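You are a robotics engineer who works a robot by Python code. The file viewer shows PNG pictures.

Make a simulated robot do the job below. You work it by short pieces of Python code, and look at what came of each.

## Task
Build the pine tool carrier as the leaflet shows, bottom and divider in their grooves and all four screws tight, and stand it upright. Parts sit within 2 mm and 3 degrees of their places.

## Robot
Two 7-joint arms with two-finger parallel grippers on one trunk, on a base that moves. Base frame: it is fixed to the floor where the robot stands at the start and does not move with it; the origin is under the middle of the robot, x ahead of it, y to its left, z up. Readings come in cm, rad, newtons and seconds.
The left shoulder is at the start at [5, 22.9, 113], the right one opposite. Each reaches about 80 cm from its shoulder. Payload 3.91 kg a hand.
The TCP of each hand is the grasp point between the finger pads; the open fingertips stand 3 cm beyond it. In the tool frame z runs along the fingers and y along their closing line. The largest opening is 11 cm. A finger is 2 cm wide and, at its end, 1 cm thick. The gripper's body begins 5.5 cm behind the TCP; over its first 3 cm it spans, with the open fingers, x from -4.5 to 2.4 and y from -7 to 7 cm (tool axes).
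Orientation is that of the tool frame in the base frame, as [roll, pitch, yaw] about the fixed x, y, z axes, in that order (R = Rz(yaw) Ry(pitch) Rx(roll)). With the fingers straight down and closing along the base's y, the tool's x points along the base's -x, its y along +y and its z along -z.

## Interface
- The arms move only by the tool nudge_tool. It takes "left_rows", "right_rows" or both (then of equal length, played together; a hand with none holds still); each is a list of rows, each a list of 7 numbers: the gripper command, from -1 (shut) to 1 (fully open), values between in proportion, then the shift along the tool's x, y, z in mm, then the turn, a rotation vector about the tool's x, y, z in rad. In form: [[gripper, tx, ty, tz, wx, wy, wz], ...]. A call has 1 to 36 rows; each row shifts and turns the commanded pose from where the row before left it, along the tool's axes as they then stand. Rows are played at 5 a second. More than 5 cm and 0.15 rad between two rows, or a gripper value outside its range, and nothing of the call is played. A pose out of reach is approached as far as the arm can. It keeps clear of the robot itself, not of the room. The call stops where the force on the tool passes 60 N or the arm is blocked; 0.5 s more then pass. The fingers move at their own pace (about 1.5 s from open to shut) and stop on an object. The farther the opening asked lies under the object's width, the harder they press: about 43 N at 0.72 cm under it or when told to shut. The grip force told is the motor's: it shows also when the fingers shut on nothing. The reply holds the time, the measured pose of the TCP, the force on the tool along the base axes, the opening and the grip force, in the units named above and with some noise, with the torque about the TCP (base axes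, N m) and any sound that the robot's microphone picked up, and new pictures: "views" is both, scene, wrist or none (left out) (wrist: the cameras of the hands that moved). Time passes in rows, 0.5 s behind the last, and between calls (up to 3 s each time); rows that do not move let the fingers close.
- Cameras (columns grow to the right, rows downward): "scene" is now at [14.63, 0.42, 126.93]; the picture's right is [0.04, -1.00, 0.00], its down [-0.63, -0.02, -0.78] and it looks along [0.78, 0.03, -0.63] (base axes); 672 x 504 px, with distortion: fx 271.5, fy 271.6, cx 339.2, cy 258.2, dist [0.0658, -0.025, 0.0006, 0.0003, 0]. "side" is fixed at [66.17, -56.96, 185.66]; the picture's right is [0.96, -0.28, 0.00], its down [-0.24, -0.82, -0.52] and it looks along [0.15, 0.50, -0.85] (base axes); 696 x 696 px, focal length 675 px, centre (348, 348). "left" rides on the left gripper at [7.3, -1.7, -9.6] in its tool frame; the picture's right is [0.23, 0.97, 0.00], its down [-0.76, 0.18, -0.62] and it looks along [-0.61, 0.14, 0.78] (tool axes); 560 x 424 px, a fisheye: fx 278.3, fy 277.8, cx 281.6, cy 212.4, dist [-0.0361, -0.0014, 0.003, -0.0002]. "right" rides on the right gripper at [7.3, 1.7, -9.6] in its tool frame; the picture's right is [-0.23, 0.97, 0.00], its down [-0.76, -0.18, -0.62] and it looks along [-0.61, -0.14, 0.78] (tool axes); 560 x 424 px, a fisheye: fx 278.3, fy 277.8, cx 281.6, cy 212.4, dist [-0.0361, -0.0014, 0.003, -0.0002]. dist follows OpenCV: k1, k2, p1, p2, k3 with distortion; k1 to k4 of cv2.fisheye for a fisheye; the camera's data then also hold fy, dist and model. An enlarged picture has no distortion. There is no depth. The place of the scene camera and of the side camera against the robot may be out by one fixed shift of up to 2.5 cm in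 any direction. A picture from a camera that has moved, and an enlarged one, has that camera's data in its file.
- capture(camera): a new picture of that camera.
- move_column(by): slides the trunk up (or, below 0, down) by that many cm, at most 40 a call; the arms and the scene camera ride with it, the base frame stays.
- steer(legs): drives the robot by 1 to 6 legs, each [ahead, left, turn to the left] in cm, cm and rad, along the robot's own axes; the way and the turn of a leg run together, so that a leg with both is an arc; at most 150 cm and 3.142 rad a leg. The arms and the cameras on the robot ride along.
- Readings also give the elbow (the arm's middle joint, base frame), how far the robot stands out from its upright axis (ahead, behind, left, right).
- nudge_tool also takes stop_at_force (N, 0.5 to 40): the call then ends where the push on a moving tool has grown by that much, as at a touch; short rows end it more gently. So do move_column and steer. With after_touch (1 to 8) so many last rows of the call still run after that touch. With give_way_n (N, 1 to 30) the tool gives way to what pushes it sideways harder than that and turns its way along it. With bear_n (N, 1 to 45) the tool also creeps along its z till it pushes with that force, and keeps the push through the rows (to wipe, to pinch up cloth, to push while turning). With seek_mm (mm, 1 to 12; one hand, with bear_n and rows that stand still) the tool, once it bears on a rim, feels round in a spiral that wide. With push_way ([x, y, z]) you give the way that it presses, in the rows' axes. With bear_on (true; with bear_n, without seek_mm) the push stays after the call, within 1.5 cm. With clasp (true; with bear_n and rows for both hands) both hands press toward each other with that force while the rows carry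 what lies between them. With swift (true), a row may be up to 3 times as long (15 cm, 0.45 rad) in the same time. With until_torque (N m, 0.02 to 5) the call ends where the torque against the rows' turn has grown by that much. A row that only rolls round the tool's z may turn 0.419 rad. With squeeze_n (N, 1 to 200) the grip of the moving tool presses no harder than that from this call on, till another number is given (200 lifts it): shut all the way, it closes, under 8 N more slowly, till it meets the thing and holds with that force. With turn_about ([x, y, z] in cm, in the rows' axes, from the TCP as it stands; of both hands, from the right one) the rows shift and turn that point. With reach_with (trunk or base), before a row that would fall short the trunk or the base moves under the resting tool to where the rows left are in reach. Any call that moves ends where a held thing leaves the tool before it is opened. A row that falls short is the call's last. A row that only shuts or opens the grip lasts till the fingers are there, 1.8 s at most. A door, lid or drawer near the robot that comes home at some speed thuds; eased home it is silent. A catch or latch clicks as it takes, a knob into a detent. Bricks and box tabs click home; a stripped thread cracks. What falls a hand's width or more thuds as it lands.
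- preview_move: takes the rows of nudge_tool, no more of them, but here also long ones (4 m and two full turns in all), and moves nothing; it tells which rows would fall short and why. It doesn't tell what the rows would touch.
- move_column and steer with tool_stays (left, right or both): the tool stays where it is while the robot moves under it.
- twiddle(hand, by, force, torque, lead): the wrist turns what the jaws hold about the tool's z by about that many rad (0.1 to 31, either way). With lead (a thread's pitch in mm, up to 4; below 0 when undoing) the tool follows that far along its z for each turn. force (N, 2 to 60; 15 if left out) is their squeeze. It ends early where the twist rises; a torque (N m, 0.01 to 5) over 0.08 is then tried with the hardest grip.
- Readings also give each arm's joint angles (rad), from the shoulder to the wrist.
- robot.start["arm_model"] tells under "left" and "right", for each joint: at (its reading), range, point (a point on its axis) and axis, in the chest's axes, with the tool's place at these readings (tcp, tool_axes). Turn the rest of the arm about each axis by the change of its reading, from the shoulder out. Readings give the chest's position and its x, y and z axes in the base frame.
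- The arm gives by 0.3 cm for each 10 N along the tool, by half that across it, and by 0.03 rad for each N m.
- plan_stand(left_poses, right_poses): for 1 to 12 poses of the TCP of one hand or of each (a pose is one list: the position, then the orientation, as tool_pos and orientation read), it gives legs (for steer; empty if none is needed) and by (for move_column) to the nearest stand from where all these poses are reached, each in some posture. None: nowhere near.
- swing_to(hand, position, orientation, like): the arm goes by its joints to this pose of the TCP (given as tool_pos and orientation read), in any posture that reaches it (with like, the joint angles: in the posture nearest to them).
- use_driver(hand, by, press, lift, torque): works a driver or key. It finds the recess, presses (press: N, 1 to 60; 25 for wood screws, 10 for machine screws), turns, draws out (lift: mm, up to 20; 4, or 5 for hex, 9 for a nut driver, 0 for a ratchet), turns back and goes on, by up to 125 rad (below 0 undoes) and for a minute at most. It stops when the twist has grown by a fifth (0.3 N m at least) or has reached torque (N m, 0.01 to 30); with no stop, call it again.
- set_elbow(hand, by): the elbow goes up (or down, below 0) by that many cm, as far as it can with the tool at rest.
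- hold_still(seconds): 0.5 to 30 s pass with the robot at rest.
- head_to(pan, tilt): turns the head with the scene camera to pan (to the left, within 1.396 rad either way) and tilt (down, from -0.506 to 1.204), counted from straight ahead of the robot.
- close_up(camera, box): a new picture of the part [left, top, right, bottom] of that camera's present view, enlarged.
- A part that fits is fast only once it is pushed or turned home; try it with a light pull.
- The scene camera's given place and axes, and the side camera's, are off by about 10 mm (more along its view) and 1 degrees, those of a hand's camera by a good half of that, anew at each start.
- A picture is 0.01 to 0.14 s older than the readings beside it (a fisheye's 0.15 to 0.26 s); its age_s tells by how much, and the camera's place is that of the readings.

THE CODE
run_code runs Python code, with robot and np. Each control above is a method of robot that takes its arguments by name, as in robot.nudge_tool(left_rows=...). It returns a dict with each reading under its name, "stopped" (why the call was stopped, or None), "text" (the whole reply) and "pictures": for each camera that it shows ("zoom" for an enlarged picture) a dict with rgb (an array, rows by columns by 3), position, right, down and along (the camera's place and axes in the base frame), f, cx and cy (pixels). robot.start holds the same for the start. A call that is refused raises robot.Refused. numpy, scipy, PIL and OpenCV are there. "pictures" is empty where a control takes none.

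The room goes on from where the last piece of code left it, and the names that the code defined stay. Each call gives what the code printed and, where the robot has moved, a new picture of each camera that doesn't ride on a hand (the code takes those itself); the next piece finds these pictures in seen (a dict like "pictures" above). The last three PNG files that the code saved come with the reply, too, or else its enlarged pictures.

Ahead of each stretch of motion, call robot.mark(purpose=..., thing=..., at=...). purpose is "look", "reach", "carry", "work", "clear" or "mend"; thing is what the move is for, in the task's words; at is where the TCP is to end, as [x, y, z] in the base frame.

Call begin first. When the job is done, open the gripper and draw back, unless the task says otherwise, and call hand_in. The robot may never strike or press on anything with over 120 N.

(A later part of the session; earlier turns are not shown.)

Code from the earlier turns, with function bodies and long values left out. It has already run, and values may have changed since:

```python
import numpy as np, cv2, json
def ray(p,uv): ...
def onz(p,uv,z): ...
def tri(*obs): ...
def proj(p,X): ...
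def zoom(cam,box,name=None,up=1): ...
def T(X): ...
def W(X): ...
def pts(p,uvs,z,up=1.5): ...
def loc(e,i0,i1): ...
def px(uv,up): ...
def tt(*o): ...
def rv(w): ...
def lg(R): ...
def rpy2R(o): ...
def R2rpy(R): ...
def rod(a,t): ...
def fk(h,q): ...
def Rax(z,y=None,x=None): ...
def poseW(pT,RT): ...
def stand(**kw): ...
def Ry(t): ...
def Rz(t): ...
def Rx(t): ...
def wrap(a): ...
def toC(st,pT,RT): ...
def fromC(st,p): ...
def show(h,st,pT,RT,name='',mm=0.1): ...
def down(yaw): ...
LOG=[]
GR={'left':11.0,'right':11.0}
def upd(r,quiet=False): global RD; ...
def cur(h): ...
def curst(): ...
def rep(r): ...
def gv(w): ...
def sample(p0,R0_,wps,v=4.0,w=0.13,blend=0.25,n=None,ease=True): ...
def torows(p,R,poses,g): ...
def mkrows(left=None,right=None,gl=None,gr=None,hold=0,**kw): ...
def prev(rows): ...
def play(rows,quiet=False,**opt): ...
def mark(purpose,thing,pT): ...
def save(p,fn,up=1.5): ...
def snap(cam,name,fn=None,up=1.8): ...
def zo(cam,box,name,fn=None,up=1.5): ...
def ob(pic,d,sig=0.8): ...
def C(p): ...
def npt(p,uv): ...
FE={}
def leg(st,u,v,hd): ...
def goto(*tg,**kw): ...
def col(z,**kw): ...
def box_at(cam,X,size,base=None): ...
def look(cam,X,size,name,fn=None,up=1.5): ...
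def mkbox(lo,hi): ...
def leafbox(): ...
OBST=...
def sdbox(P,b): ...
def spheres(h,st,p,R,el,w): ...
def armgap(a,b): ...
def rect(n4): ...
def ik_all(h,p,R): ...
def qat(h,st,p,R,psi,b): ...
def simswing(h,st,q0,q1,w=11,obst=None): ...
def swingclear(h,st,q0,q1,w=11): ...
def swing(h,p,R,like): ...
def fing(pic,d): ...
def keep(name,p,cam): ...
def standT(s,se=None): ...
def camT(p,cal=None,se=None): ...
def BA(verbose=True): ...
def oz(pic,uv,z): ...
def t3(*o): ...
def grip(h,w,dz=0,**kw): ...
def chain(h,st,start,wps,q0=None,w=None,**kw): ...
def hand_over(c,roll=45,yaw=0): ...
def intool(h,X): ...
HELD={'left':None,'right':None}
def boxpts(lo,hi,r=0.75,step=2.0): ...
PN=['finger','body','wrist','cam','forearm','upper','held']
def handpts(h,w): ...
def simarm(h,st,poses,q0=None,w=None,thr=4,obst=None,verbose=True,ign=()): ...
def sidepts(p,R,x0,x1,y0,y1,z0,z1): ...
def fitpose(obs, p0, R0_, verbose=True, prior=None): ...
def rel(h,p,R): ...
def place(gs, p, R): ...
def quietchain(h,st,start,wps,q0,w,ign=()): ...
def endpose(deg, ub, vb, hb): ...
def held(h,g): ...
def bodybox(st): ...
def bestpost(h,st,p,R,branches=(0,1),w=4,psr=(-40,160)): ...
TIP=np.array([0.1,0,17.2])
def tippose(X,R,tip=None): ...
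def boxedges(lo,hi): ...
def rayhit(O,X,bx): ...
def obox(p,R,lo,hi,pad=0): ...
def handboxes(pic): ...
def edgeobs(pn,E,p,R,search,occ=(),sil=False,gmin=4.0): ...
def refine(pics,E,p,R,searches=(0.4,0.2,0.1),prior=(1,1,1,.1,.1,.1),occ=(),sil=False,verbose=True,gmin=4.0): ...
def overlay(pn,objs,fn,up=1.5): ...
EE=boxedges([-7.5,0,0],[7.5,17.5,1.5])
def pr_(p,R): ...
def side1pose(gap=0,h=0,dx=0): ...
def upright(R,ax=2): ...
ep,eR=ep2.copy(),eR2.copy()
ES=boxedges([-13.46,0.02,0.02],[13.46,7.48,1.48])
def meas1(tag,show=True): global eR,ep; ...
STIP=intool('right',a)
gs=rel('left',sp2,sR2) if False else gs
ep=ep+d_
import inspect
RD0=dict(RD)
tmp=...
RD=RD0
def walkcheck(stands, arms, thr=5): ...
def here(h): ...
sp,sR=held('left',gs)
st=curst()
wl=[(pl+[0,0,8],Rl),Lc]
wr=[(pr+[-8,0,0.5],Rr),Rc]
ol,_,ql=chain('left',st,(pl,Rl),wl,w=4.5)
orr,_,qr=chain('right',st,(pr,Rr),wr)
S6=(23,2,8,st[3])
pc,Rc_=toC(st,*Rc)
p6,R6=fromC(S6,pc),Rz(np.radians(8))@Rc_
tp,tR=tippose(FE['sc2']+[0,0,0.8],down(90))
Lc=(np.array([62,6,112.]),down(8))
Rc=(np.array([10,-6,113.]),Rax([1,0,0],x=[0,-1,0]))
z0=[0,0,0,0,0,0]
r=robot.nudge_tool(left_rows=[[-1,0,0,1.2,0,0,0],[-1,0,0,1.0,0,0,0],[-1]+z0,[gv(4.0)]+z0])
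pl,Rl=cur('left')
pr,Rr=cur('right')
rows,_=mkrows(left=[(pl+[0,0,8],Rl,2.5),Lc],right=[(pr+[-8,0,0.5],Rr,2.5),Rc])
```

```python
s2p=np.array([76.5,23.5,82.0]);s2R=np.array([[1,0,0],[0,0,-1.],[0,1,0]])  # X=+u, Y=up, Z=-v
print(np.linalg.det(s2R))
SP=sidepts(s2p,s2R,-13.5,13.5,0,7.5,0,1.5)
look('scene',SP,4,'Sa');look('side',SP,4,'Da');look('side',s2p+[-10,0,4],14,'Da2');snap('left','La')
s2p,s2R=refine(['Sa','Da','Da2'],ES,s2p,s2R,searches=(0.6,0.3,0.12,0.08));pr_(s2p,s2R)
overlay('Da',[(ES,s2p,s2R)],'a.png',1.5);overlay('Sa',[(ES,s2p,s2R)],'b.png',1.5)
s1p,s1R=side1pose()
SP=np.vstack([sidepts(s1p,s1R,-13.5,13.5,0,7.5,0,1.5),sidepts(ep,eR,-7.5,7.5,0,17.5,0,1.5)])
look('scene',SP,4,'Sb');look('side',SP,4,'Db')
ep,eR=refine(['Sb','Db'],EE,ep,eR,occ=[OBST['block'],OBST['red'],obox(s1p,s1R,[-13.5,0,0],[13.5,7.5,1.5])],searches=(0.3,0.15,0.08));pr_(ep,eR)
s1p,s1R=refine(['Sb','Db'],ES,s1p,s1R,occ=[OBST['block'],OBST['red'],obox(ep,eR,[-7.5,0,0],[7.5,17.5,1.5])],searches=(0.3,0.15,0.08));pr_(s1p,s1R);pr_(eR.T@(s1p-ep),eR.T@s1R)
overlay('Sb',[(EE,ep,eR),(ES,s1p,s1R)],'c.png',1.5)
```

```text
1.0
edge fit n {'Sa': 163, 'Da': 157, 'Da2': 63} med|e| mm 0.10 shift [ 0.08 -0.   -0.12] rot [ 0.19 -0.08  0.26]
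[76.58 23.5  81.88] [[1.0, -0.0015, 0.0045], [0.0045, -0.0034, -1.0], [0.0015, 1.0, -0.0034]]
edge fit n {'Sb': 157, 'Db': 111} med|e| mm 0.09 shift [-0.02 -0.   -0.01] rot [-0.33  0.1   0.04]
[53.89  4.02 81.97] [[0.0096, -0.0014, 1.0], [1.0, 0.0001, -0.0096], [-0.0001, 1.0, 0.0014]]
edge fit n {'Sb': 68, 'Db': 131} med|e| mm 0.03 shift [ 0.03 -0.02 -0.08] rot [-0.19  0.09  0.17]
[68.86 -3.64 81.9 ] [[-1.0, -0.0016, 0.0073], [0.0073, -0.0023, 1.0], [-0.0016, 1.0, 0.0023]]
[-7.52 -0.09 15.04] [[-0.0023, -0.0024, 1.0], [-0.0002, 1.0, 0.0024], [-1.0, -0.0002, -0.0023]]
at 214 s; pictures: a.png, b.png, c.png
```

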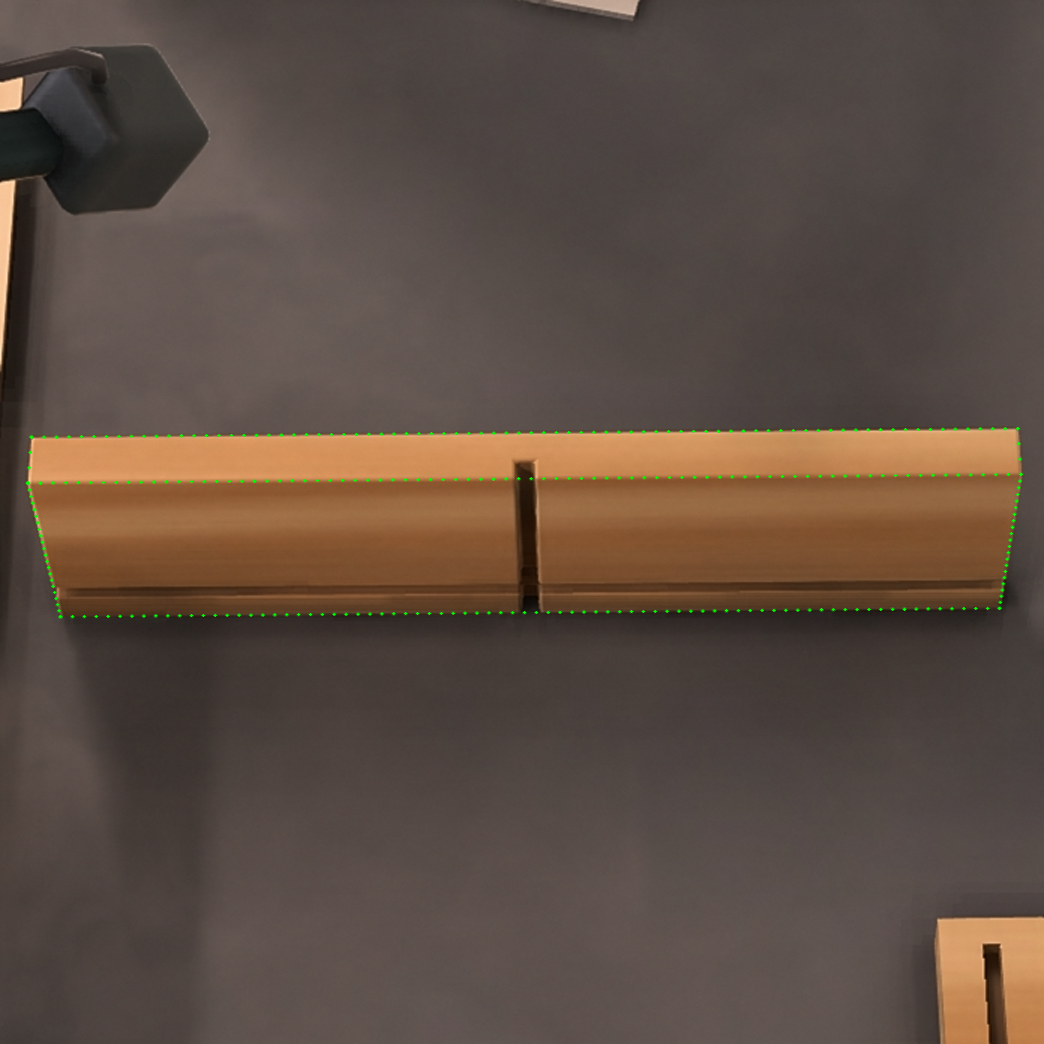

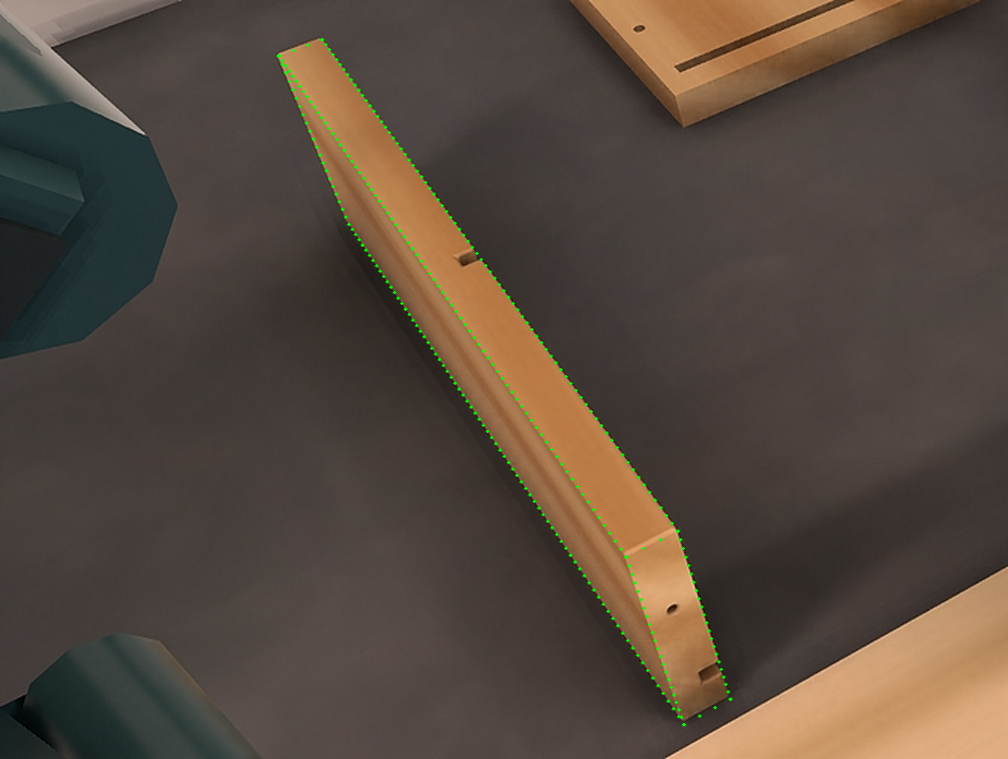

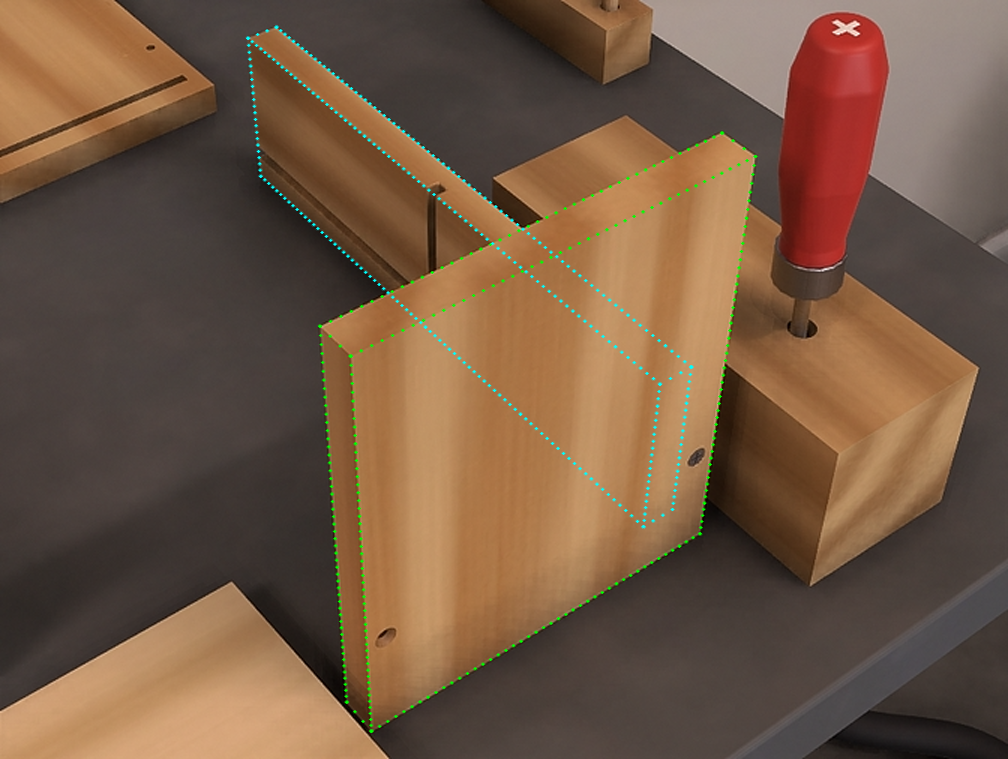

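```python
OBST['end1']=obox(ep,eR,[-7.5,0,0],[7.5,17.5,1.5]);OBST['side1']=obox(s1p,s1R,[-13.5,0,0],[13.5,7.5,1.5]);OBST['staged']=obox(s2p,s2R,[-13.5,0,0],[13.5,7.5,1.5])
st=curst();S6=(23,2,8,st[3])
walkcheck([st,(14,16,-15,st[3]),S6],{'left':here('left'),'right':here('right')})
tp,tR=tippose(FE['sc2']+[0,0,1.0],down(90))
mark('reach','screw',tp)
goto((14,16,-15),S6[:3])
upd(robot.head_to(pan=-0.2,tilt=0.7),quiet=True)
rows,ps=mkrows(right=[(tp+[-3,2,6],tR),(tp,tR,2)])
o=simarm('right',curst(),ps['right']);prev(rows)
```

```text
walk {'hip umax': (38.9, 23), ('right', 'red'): (4.9, 'body', 17)}
t 218.6 stopped: None | stand [ 23.1   1.9   8.6 121.2]
 L p[ 58.06  48.71 112.03] z[-0.007, -0.003, -1.0] x[-0.104, 0.995, -0.002] w3.98 g0.1 F[-0.27 -0.5   0.2 ] M[ 0.01  0.04 -0.03]
    q[ 1.53  1.29 -1.21  1.75  1.62 -1.89 -1.14] el[ 30.  56. 122.]
 R p[ 68.51  -3.82 112.97] z[0.033, 0.999, 0.002] x[0.999, -0.033, 0.001] w4.17 g43.0 F[ 0.29  0.08 -3.3 ] M[-0.03  0.    0.03]
    q[ 1.35  1.18 -1.58  1.95  0.07  0.62 -0.29] el[ 49. -46. 118.]
right n 23 end q [ 1.7   0.69 -1.76  1.07 -1.43  1.53 -1.05] el [ 59. -34. 124.] psi 93 min margin 0.32 maxstep 0.12 {('rack', 'held'): (-2.0, 22), ('table', 'held'): (1.9, 22)}
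preview: every row is in reach
at 220 s; pictures: scene, side
```

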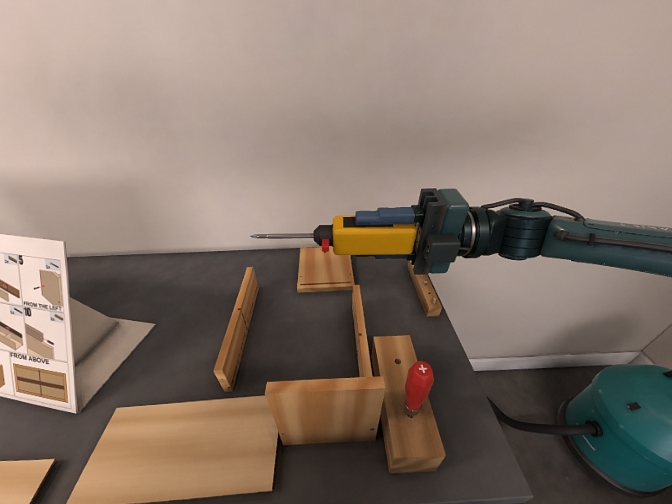

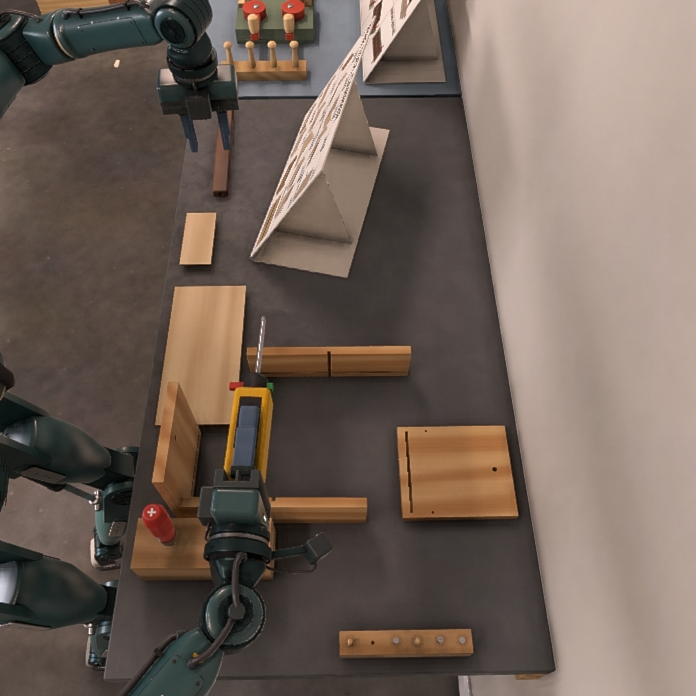

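```python
p,R=cur('right');X=p+R@TIP
look('scene',X,5,'t1','a.png',1.2);look('side',X,6,'t2','b.png',1.2)
for n in('t1','t2'): print((proj(C(n),X)+.5)*1.2-.5)
look('side',FE['sc2']+[3,0,0],16,'t3','c.png',1.2);print((proj(C('t3'),[FE['sc2'],FE['sc3'],FE['sc4']])+.5)*1.2-.5)
```

```text
[[398.93 307.9 ]]
[[420.66 411.07]]
[[248.54 417.43]
 [589.65 411.17]
 [760.11 408.22]]
at 220 s; pictures: a.png, b.png, c.png
```

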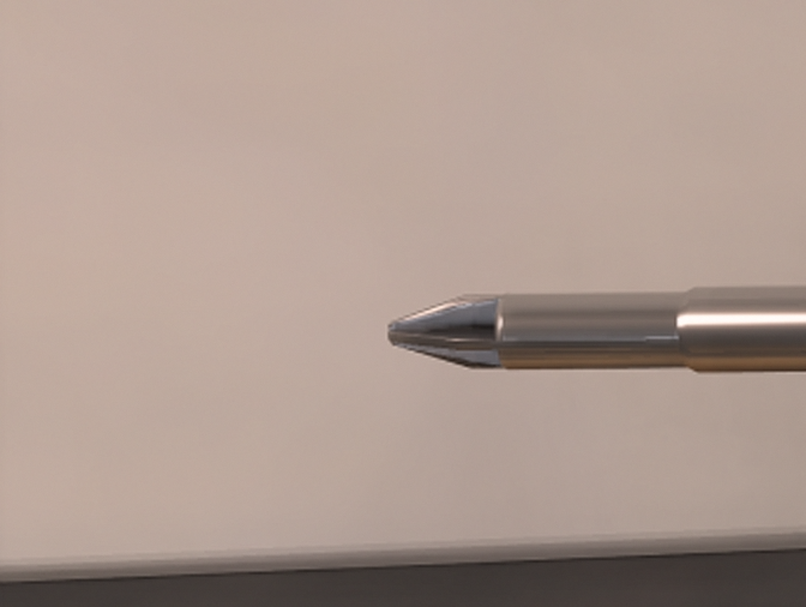

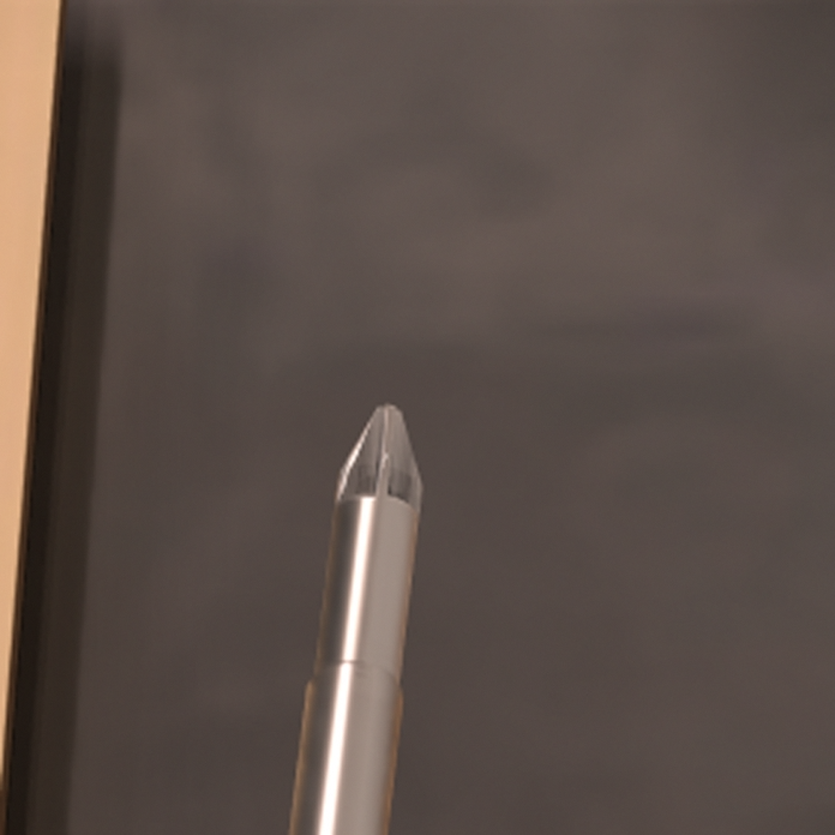

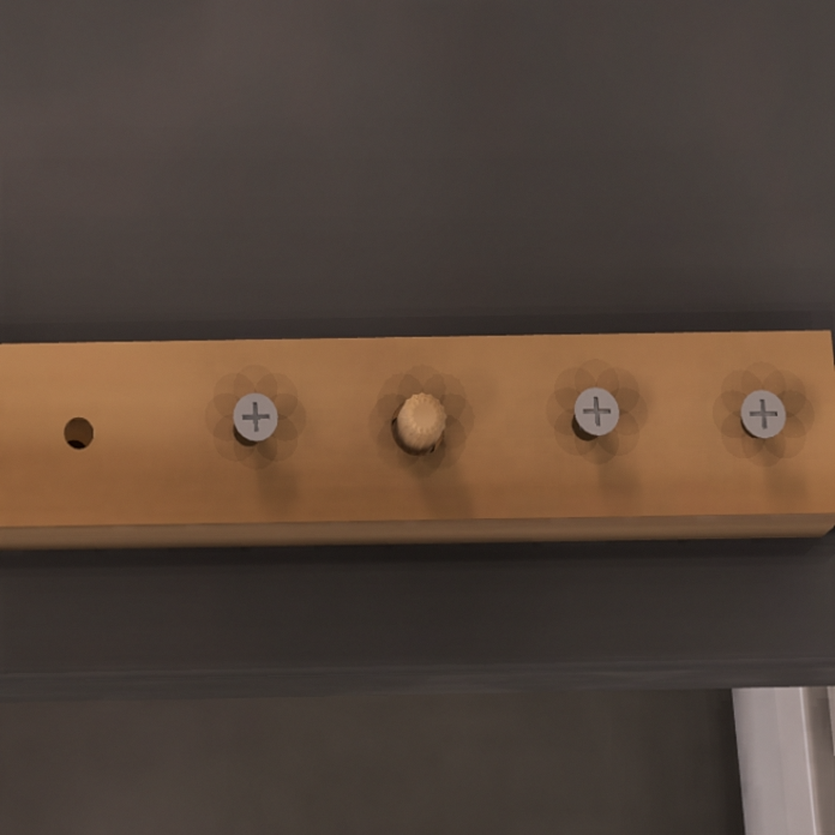

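```python
X,r_=t3(('t1',(389,334)),('t2',(388,404)));print(X,r_,intool('right',X))
TIP=np.array([-0.08,0.05,17.2])
for n,uv in(('sc2',(255,417)),('sc3',(597,411)),('sc4',(763,414))):
    FE[n]=oz('t3',uv,85.97);print(n,FE[n])
tp,tR=tippose(FE['sc2']+[0,0,1.0],down(90))
rows,ps=mkrows(right=[(tp+[-3,2,6],tR),(tp,tR,2)])
play(rows)
```

```text
[ 68.84  13.45 112.97] [0.03, 0.03] [-0.15  0.06 17.26]
sc2 [ 85.83 -21.    85.97]
sc3 [ 91.84 -20.94  85.97]
sc4 [ 94.76 -21.01  85.97]
t 225.4 stopped: None | stand [ 23.    2.    8.6 121. ]
 L p[ 58.12  48.78 112.07] z[-0.004, -0.005, -1.0] x[-0.105, 0.994, -0.005] w3.98 g0.1 F[-0.3   0.33  0.1 ] M[-0.02  0.02 -0.04]
    q[ 1.53  1.29 -1.21  1.75  1.63 -1.9  -1.14] el[ 31.  56. 121.]
 R p[ 85.69 -21.03 104.1 ] z[0.002, 0.004, -1.0] x[0.001, 1.0, 0.004] w4.17 g43.0 F[-0.41 -0.01 -2.8 ] M[ 0.    0.02 -0.03]
    q[ 1.79  0.67 -1.93  1.08 -1.31  1.46 -1.06] el[ 59. -34. 126.]
  > right joints allow a turn about the tool's z of: [4.189, -1.92]
at 225 s; pictures: scene, side
```

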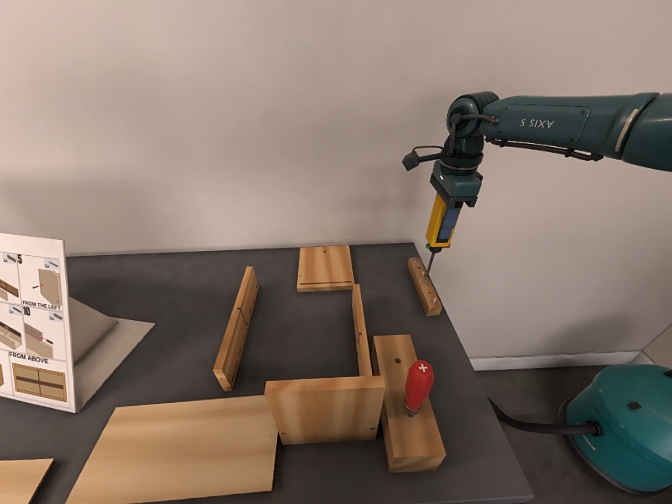

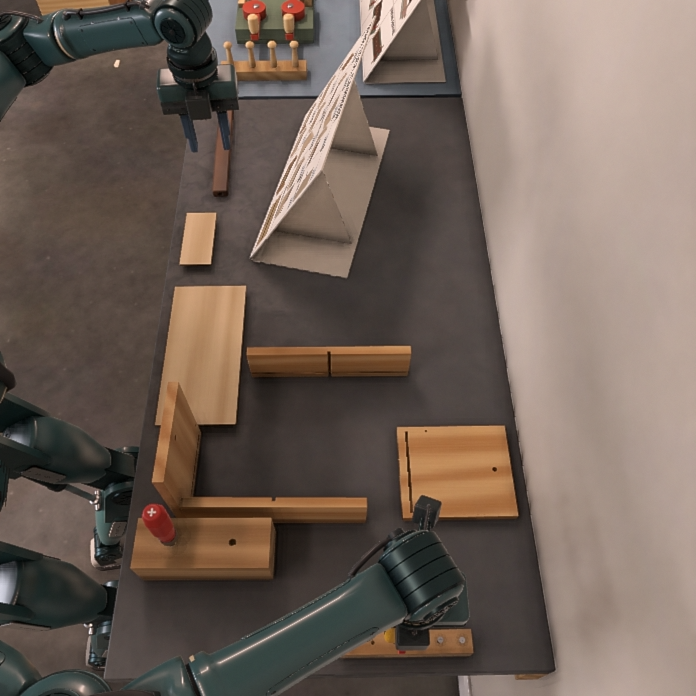

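```python
def tipcheck(X,tag,cams=('scene','right','side'),size=3.5,tip=None,up=1.2):
    p,R=cur('right');Xt=p+R@(TIP if tip is None else tip)
    for c,fn in zip(cams,('a.png','b.png','c.png')):
        look(c,(X+Xt)/2,size,tag+c,fn,up);print(c,'tip,target',np.round((proj(C(tag+c),[Xt,X])+.5)*up-.5).tolist())
tipcheck(FE['sc2'],'u')
```

```text
scene tip,target [[408.0, 280.0], [390.0, 328.0]]
right tip,target [[336.0, 361.0], [341.0, 330.0]]
side tip,target [[413.0, 412.0], [413.0, 426.0]]
at 225 s; pictures: a.png, b.png, c.png
```

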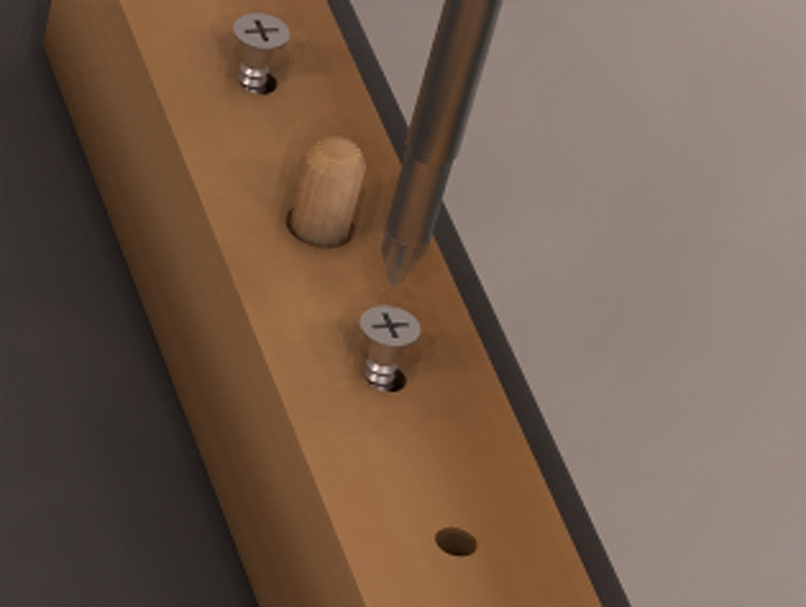

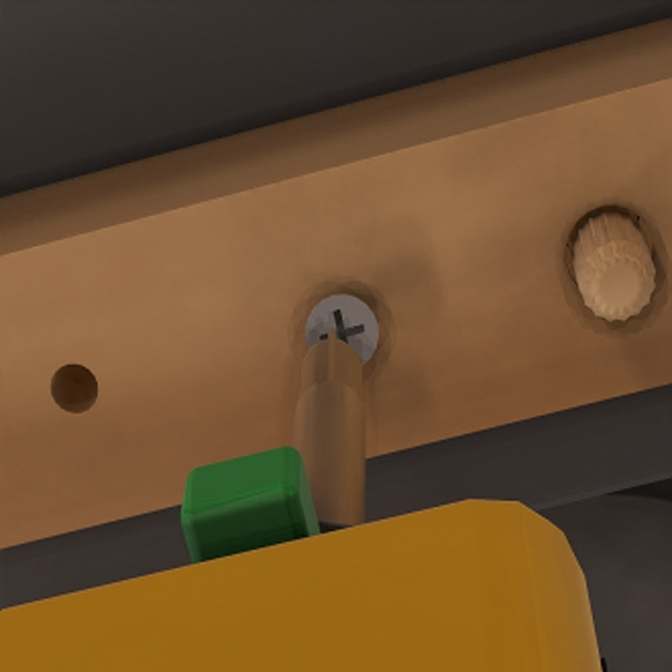

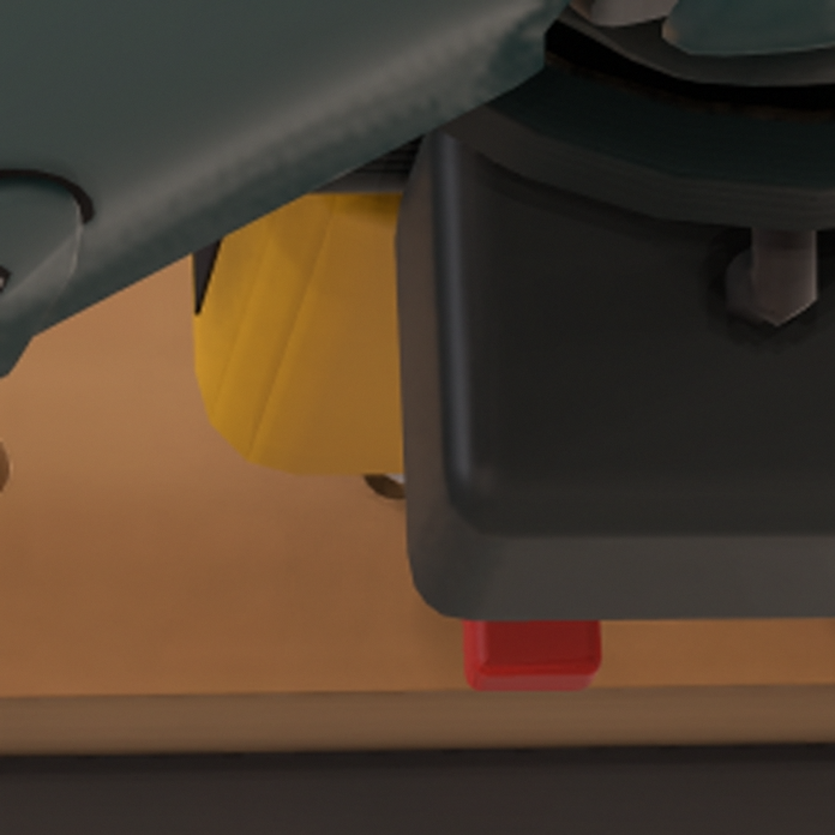

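```python
Xs,r1=t3(('uscene',(390,325)),('uright',(342,330)));Xt,r2=t3(('uscene',(395,284)),('uright',(333,341)))
print(Xs,r1,Xt,r2,Xs-Xt,intool('right',Xt))
```

```text
[ 85.84 -20.99  86.01] [0.0, 0.0] [ 85.78 -20.87  86.82] [0.01, 0.01] [ 0.06 -0.12 -0.81] [ 0.09  0.06 17.28]
at 225 s; pictures: none, as the robot has not moved
```

```python
def nud(h,d,n=1,rot=None,**kw):
    p,R=cur(h);t=R.T@np.array(d,float)*10/n;w=np.zeros(3) if rot is None else R.T@np.array(rot,float)/n
    return upd(robot.nudge_tool(**{h+'_rows':[[gv(GR[h])]+[float(x) for x in t]+[float(x) for x in w]]*n},**kw))
mark('work','screw',cur('right')[0])
nud('right',[0.06,-0.11,-0.2])
r=upd(robot.use_driver(hand='right',by=1,press=6,lift=20))
```

```text
t 225.8 stopped: None | stand [ 23.    2.    8.6 121. ]
 L p[ 58.13  48.78 112.07] z[-0.007, -0.004, -1.0] x[-0.103, 0.995, -0.003] w3.98 g0.0 F[ 0.26  0.18 -0.3 ] M[ 0.06  0.05 -0.01]
    q[ 1.53  1.29 -1.21  1.75  1.63 -1.9  -1.14] el[ 31.  56. 121.]
 R p[ 85.74 -21.1  103.78] z[-0.001, 0.004, -1.0] x[0.001, 1.0, 0.004] w4.17 g42.6 F[ 0.23  0.28 -2.9 ] M[0.04 0.02 0.  ]
    q[ 1.79  0.67 -1.93  1.07 -1.31  1.45 -1.07] el[ 59. -34. 126.]
  > right joints allow a turn about the tool's z of: [4.189, -1.92]
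t 263.8 stopped: None | stand [ 23.    2.    8.6 121. ]
 L p[ 58.13  48.78 112.07] z[-0.007, -0.004, -1.0] x[-0.103, 0.995, -0.003] w3.98 g0.1 F[-0.04 -0.22  0.6 ] M[ 0.01  0.   -0.02]
    q[ 1.53  1.29 -1.21  1.75  1.63 -1.9  -1.14] el[ 31.  56. 121.]
 R p[ 85.77 -21.02 105.03] z[0.008, 0.001, -1.0] x[0.914, 0.405, 0.008] w4.17 g43.1 F[-0.67 -0.92 -2.7 ] M[ 0.    0.02 -0.01]
    q[ 1.82  0.67 -1.95  1.08 -1.3   1.46  0.09] el[ 58. -34. 127.]
  > turned: 0.0
at 264 s; pictures: scene, side
```

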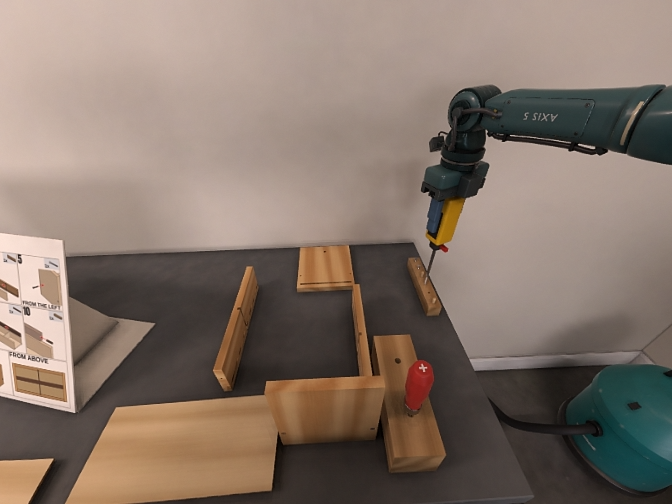

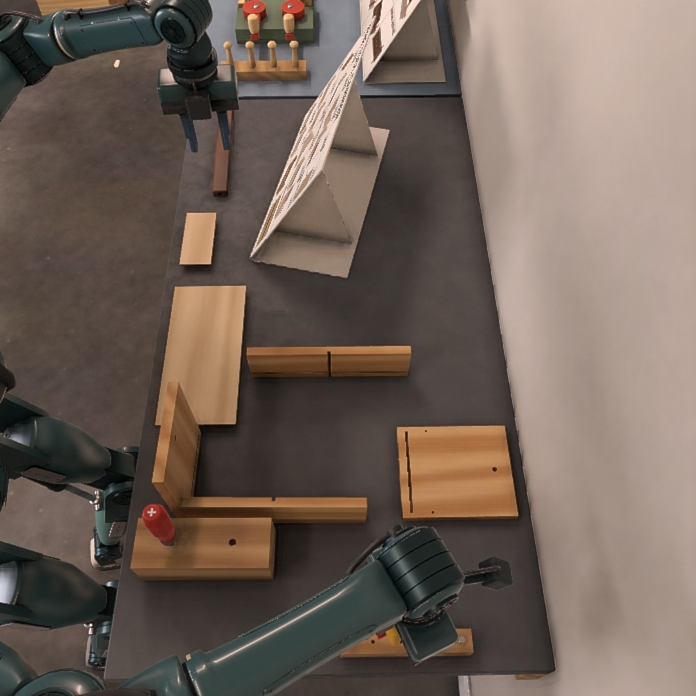

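```python
tipcheck(FE['sc2'],'u',cams=('scene','right'),size=6)
```

```text
scene tip,target [[423.0, 250.0], [390.0, 355.0]]
right tip,target [[341.0, 379.0], [334.0, 332.0]]
at 264 s; pictures: a.png, b.png
```

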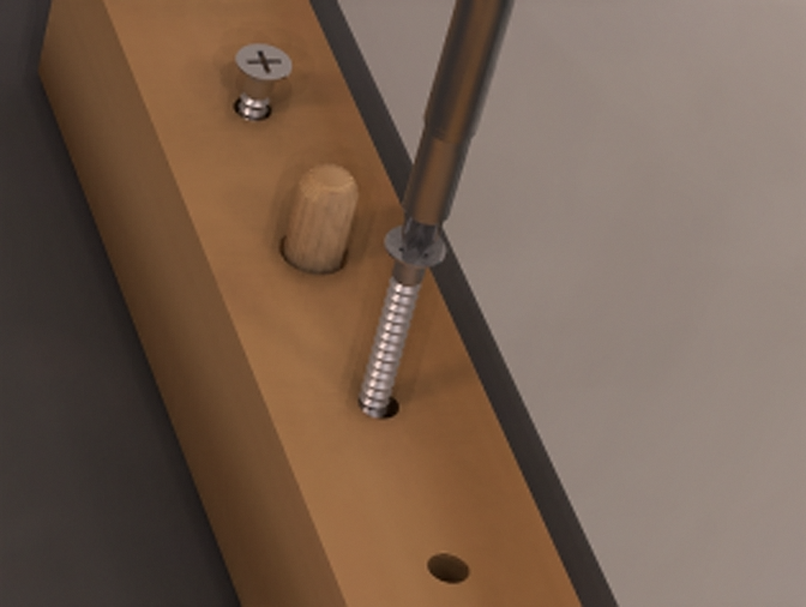

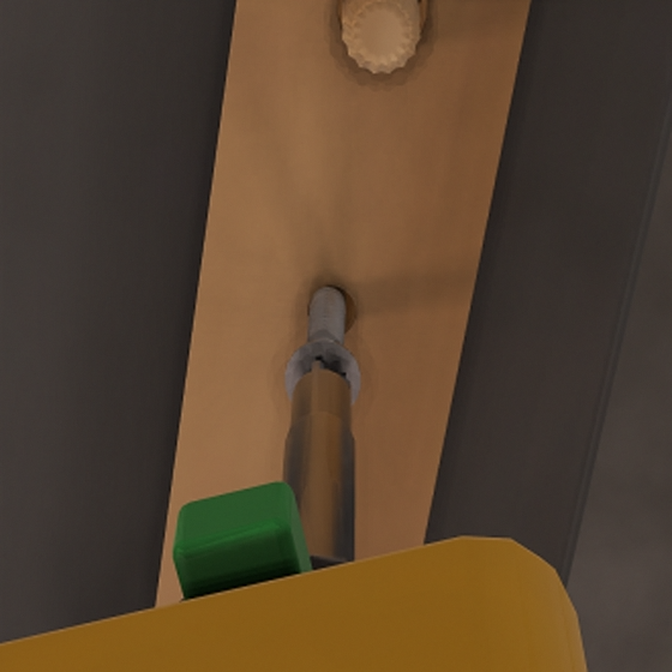

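```python
st=curst();pr,Rr=cur('right')
Rc6=(np.array([68.5,-4,113.]),Rax([0,1,0],x=[1,0,0]))
o,_,qr=chain('right',st,(pr,Rr),[(pr+[0,0,4.5],Rr,2),Rc6]);elr=o[-1][1]
def side2pose(gap=0,h=0,dx=0): return ep+eR@np.array([7.5+dx,h,15+gap]),eR@np.array([[0,0,-1.],[0,1,0],[1,0,0]])
gp=s2p+s2R@np.array([-13.46+9,4.65,0.75]);gR=Rax([0,0,-1],x=[s2R[0,0],s2R[1,0],0])
g2=(gR.T@(s2p-gp),gR.T@s2R);print(gp,g2)
FRM=np.array([[0,-1,0],[1,0,0],[0,0,1.]])  # End frame when lying: X=+v, Y=-u, Z=up
fp=np.array([80.5,27.5,82.]);
ob_=dict(OBST)
for S in[(14.3,39.6,-80),(14.3,46,-80),(12,50,-80),(8,44,-70),(5,40,-60),(14,53,-80)]:
    S=S+(st[3],);print('==',S)
    mv=lambda p,R:(fromC(S,toC(st,p,R)[0]),Rz(np.radians(S[2]))@toC(st,p,R)[1])
    H=ep+eR@np.array([6.75,4.6,0]);Rd=Rax(eR[:,2],x=-eR[:,0]);tp,_=tippose(H-eR[:,2]*3,Rd,STIP)
    o,_,q=chain('right',S,mv(*Rc6),[(tp+[-5,0,3],Rd),(tp,Rd),(tp+[6,0,0],Rd)],q0=qr,ign=[('end1','held'),('side1','held')])
    pp,pR=place(g2,*side2pose())
    o,e,q=chain('left',S,mv(*cur('left')),[(gp+[0,0,10],gR),(gp,gR),(gp+[0,0,3],gR),(pp+[0.5,0,3],pR),(pp,pR)],w=4,ign=[('staged','finger'),('staged','body'),('table','finger')])
    gE=(pR.T@(ep-pp),pR.T@eR)
    wp=[place(gE,ep+[1,1,4],eR)]+[place(gE,ep+(fp-ep)*t+[0,0,4],Ry(-np.pi/2*t)@eR) for t in(.25,.5,.75,1)]+[place(gE,fp,FRM)]
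    oo={k:v for k,v in OBST.items() if k not in('end1','side1','staged')}
    o,e,q=chain('left',S,e,wp,q0=q,w=1.5,obst=oo)
print(e)
```

```text
right n 18 end q [ 1.44  1.17 -1.67  1.93  0.12  0.67 -0.31] el [ 49. -45. 119.] psi 89 min margin 0.46 maxstep 0.16 {('table', 'held'): (3.2, 0), ('rack', 'held'): (-1.3, 0), ('side1', 'held'): (4.0, 7)}
[72.12 22.71 86.52] (array([ 4.47, -0.77,  4.64]), array([[ 1., -0.,  0.],
       [-0.,  0.,  1.],
       [-0., -1.,  0.]]))
== (14.3, 39.6, -80, np.float64(121.01))
right n 14 end q [ 0.59  0.28 -1.56  1.53  0.57  0.26 -1.52] el [-11.  13.  96.] psi 75 min margin 0.46 maxstep 0.16 {('bottom', 'held'): (3.0, 13)}
left n 17 end q [ 1.9   1.33 -2.48  1.78  1.53 -0.98 -1.34] el [ 69.  35. 122.] psi 102 min margin 0.07 maxstep 0.77 {('bottom', 'finger'): (2.2, 16)}
left n 17 end q [ 0.85  1.56 -2.16  2.07 -0.18 -2.03 -0.34] el [ 68.  43. 119.] psi 121 min margin -0.02 maxstep 0.42 {('table', 'finger'): (2.5, 0), ('bottom', 'finger'): (2.6, 0), ('leaf', 'body'): (3.9, 15), ('bottom', 'wrist'): (2.8, 16), ('bottom', 'forearm'): (3.6, 16)}
== (14.3, 46, -80, np.float64(121.01))
right n 14 end q [ 0.72  0.26 -1.58  1.37  0.42  0.37 -1.23] el [-10.  16.  98.] psi 81 min margin 0.55 maxstep 0.13 {('bottom', 'held'): (3.0, 13)}
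left n 16 end q [ 0.95  1.21 -1.26  1.56  1.36 -1.29 -1.41] el [ 67.  39. 114.] psi 81 min margin 0.12 maxstep 0.26 {('bottom', 'finger'): (2.2, 15)}
left n 17 end q [ 0.48  1.48 -1.59  2.02 -0.17 -2.02 -0.54] el [ 68.  48. 117.] psi 110 min margin -0.02 maxstep 0.36 {('table', 'finger'): (2.5, 0), ('bottom', 'finger'): (2.6, 0), ('leaf', 'body'): (3.9, 15), ('bottom', 'wrist'): (2.8, 16), ('bottom', 'forearm'): (3.6, 16)}
== (12, 50, -80, np.float64(121.01))
right n 14 end q [ 0.82  0.15 -1.63  1.17  0.43  0.46 -1.14] el [ -9.  18. 100.] psi 86 min margin 0.56 maxstep 0.12 {('bottom', 'held'): (3.0, 13)}
left n 16 end q [ 1.13  1.1  -1.43  1.33  1.44 -1.28 -1.52] el [ 64.  39. 115.] psi 83 min margin 0.12 maxstep 0.12 {('bottom', 'finger'): (2.2, 15)}
left n 17 end q [ 0.27  1.43 -1.24  1.91 -0.21 -1.93 -0.68] el [ 66.  52. 115.] psi 103 min margin 0.07 maxstep 0.46 {('table', 'finger'): (2.5, 0), ('bottom', 'finger'): (2.6, 0), ('leaf', 'body'): (3.9, 15), ('bottom', 'wrist'): (2.8, 16), ('bottom', 'forearm'): (3.6, 16)}
== (8, 44, -70, np.float64(121.01))
right n 14 end q [ 0.59  0.24 -1.41  1.38  0.55  0.26 -1.47] el [-11.  13.  96.] psi 70 min margin 0.51 maxstep 0.18 {('bottom', 'held'): (3.0, 13)}
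left n 15 end q [ 1.24  0.99 -1.57  1.26  1.48 -1.26 -1.65] el [ 61.  39. 115.] psi 87 min margin 0.12 maxstep 0.14 {('bottom', 'finger'): (2.2, 14)}
left n 17 end q [ 1.08  1.38 -2.08  1.83 -0.21 -1.79 -0.64] el [ 62.  52. 117.] psi 110 min margin 0.21 maxstep 0.16 {('table', 'finger'): (2.5, 0), ('bottom', 'finger'): (2.6, 0), ('leaf', 'body'): (3.9, 15), ('bottom', 'wrist'): (2.8, 16), ('bottom', 'forearm'): (3.6, 16)}
== (5, 40, -60, np.float64(121.01))
right n 13 end q [ 0.37  0.26 -1.18  1.5   0.72  0.16 -1.84] el [-12.  11.  93.] psi 55 min margin 0.44 maxstep 0.26 {('self', 'forearm'): (2.2, 11), ('bottom', 'held'): (3.0, 12)}
left n 15 end q [ 1.24  0.8  -1.51  1.09  1.45 -1.31 -1.8 ] el [ 56.  39. 114.] psi 85 min margin 0.12 maxstep 0.17 {('bottom', 'finger'): (2.2, 14)}
left n 17 end q [ 1.07  1.28 -1.98  1.72 -0.3  -1.64 -0.73] el [ 57.  54. 115.] psi 107 min margin 0.37 maxstep 0.16 {('table', 'finger'): (2.5, 0), ('bottom', 'finger'): (2.6, 0), ('leaf', 'body'): (3.9, 15), ('bottom', 'wrist'): (2.8, 16), ('bottom', 'forearm'): (3.6, 16)}
== (14, 53, -80, np.float64(121.01))
right n 13 end q [ 0.86  0.18 -1.65  1.11  0.4   0.54 -1.05] el [ -7.  20. 101.] psi 89 min margin 0.59 maxstep 0.13 {('bottom', 'held'): (3.0, 12)}
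left n 15 end q [ 1.26  1.   -1.6   1.26  1.5  -1.24 -1.49] el [ 65.  39. 115.] psi 88 min margin 0.12 maxstep 0.11 {('bottom', 'finger'): (2.2, 14)}
left n 17 end q [ 0.76  1.35 -1.72  1.9  -0.12 -2.01 -0.68] el [ 68.  52. 115.] psi 104 min margin -0.01 maxstep 0.14 {('table', 'finger'): (2.5, 0), ('bottom', 'finger'): (2.6, 0), ('leaf', 'body'): (3.9, 15), ('bottom', 'wrist'): (2.8, 16), ('bottom', 'forearm'): (3.6, 16)}
(array([75.85, 34.25, 92.54]), array([[ 0., -0.,  1.],
       [-0., -1., -0.],
       [ 1.,  0., -0.]]))
at 264 s; pictures: none, as the robot has not moved
```

```python
S8=(8,49,-70,st[3])
pr,Rr=cur('right')
mark('carry','screw',ep+eR@np.array([6.75,4.6,-25]))
rows,ps=mkrows(right=[(pr+[0,0,4.5],Rr,1.5),Rc6]);play(rows)
st=curst();walkcheck([st,(14,18,-15,st[3]),S8],{'left':here('left'),'right':here('right')})
```

```text
t 268.4 stopped: None | stand [ 23.    1.9   8.6 121.2]
 L p[ 58.12  48.79 112.07] z[-0.005, -0.005, -1.0] x[-0.105, 0.994, -0.004] w3.98 g0.0 F[-0.25  0.14 -0.4 ] M[-0.01 -0.    0.  ]
    q[ 1.53  1.29 -1.21  1.75  1.63 -1.9  -1.14] el[ 31.  56. 121.]
 R p[ 68.49  -4.   113.1 ] z[-0.003, 1.0, -0.001] x[1.0, 0.003, 0.0] w4.17 g43.1 F[-0.12  0.07 -3.4 ] M[-0.08  0.01 -0.03]
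    q[ 1.19  1.16 -1.37  1.92 -0.08  0.68 -0.14] el[ 49. -45. 116.]
  > right joints allow a turn about the tool's z of: [3.84, -3.665]
walk {'hip umax': (39.2, 0), ('right', 'red'): (4.7, 'body', 8)}
at 268 s; pictures: scene, side
```

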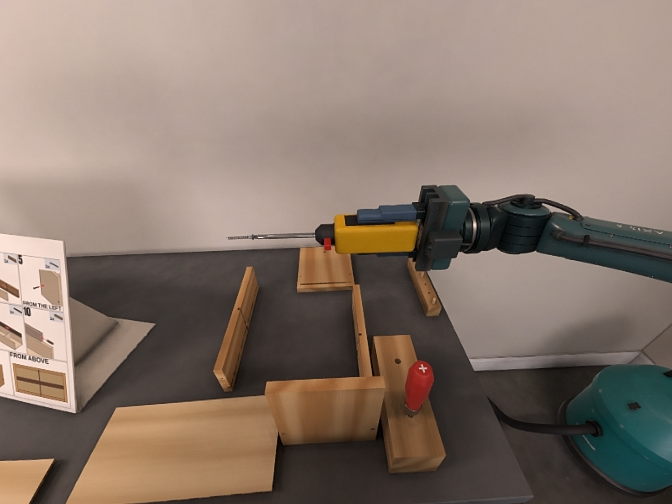

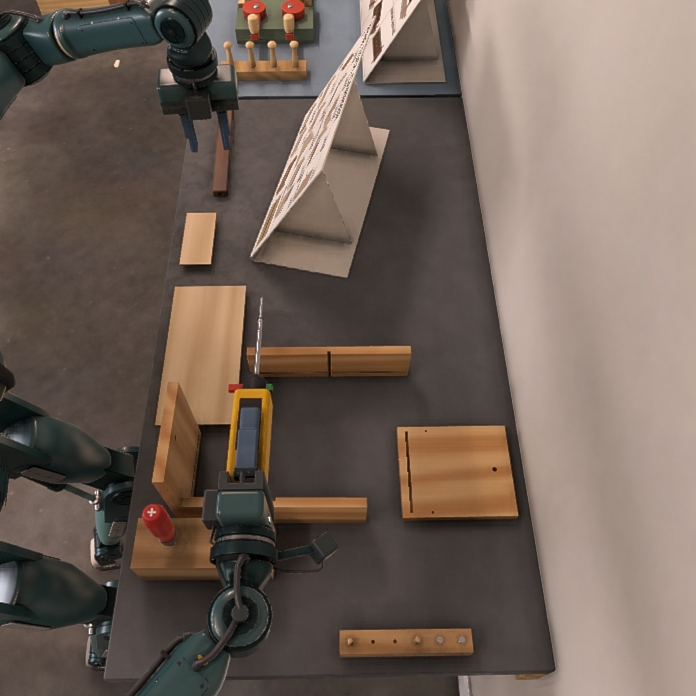

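```python
p,R=cur('right');X=p+R@STIP;P1=(p,R)
look('scene',X-R[:,2]*1.5,6,'t1','a.png',1.2);look('side',X-R[:,2]*1.5,7,'t2','b.png',1.2)
for n in('t1','t2'): print((proj(C(n),X)+.5)*1.2-.5)
goto((14,18,-15),S8[:3])
upd(robot.head_to(pan=0.6,tilt=0.75),quiet=True)
```

```text
[[232.03 310.8 ]]
[[426.16 268.96]]
t 273.2 stopped: None | stand [  8.1  49.3 -69.7 121.3]
 L p[ 61.04  24.77 112.09] z[-0.006, 0.002, -1.0] x[0.951, 0.31, -0.005] w3.98 g0.1 F[-0.46 -1.28 -0.8 ] M[-0.02 -0.07  0.03]
    q[ 1.53  1.29 -1.21  1.75  1.63 -1.9  -1.14] el[ 62.  53. 121.]
 R p[ 11.84   3.62 113.05] z[0.977, 0.212, -0.001] x[0.212, -0.977, -0.0] w4.17 g43.0 F[-0.67 -0.19 -3.7 ] M[0.   0.03 0.  ]
    q[ 1.19  1.16 -1.37  1.92 -0.08  0.68 -0.14] el[-33.  14. 116.]
at 275 s; pictures: scene, side, a.png, b.png
```

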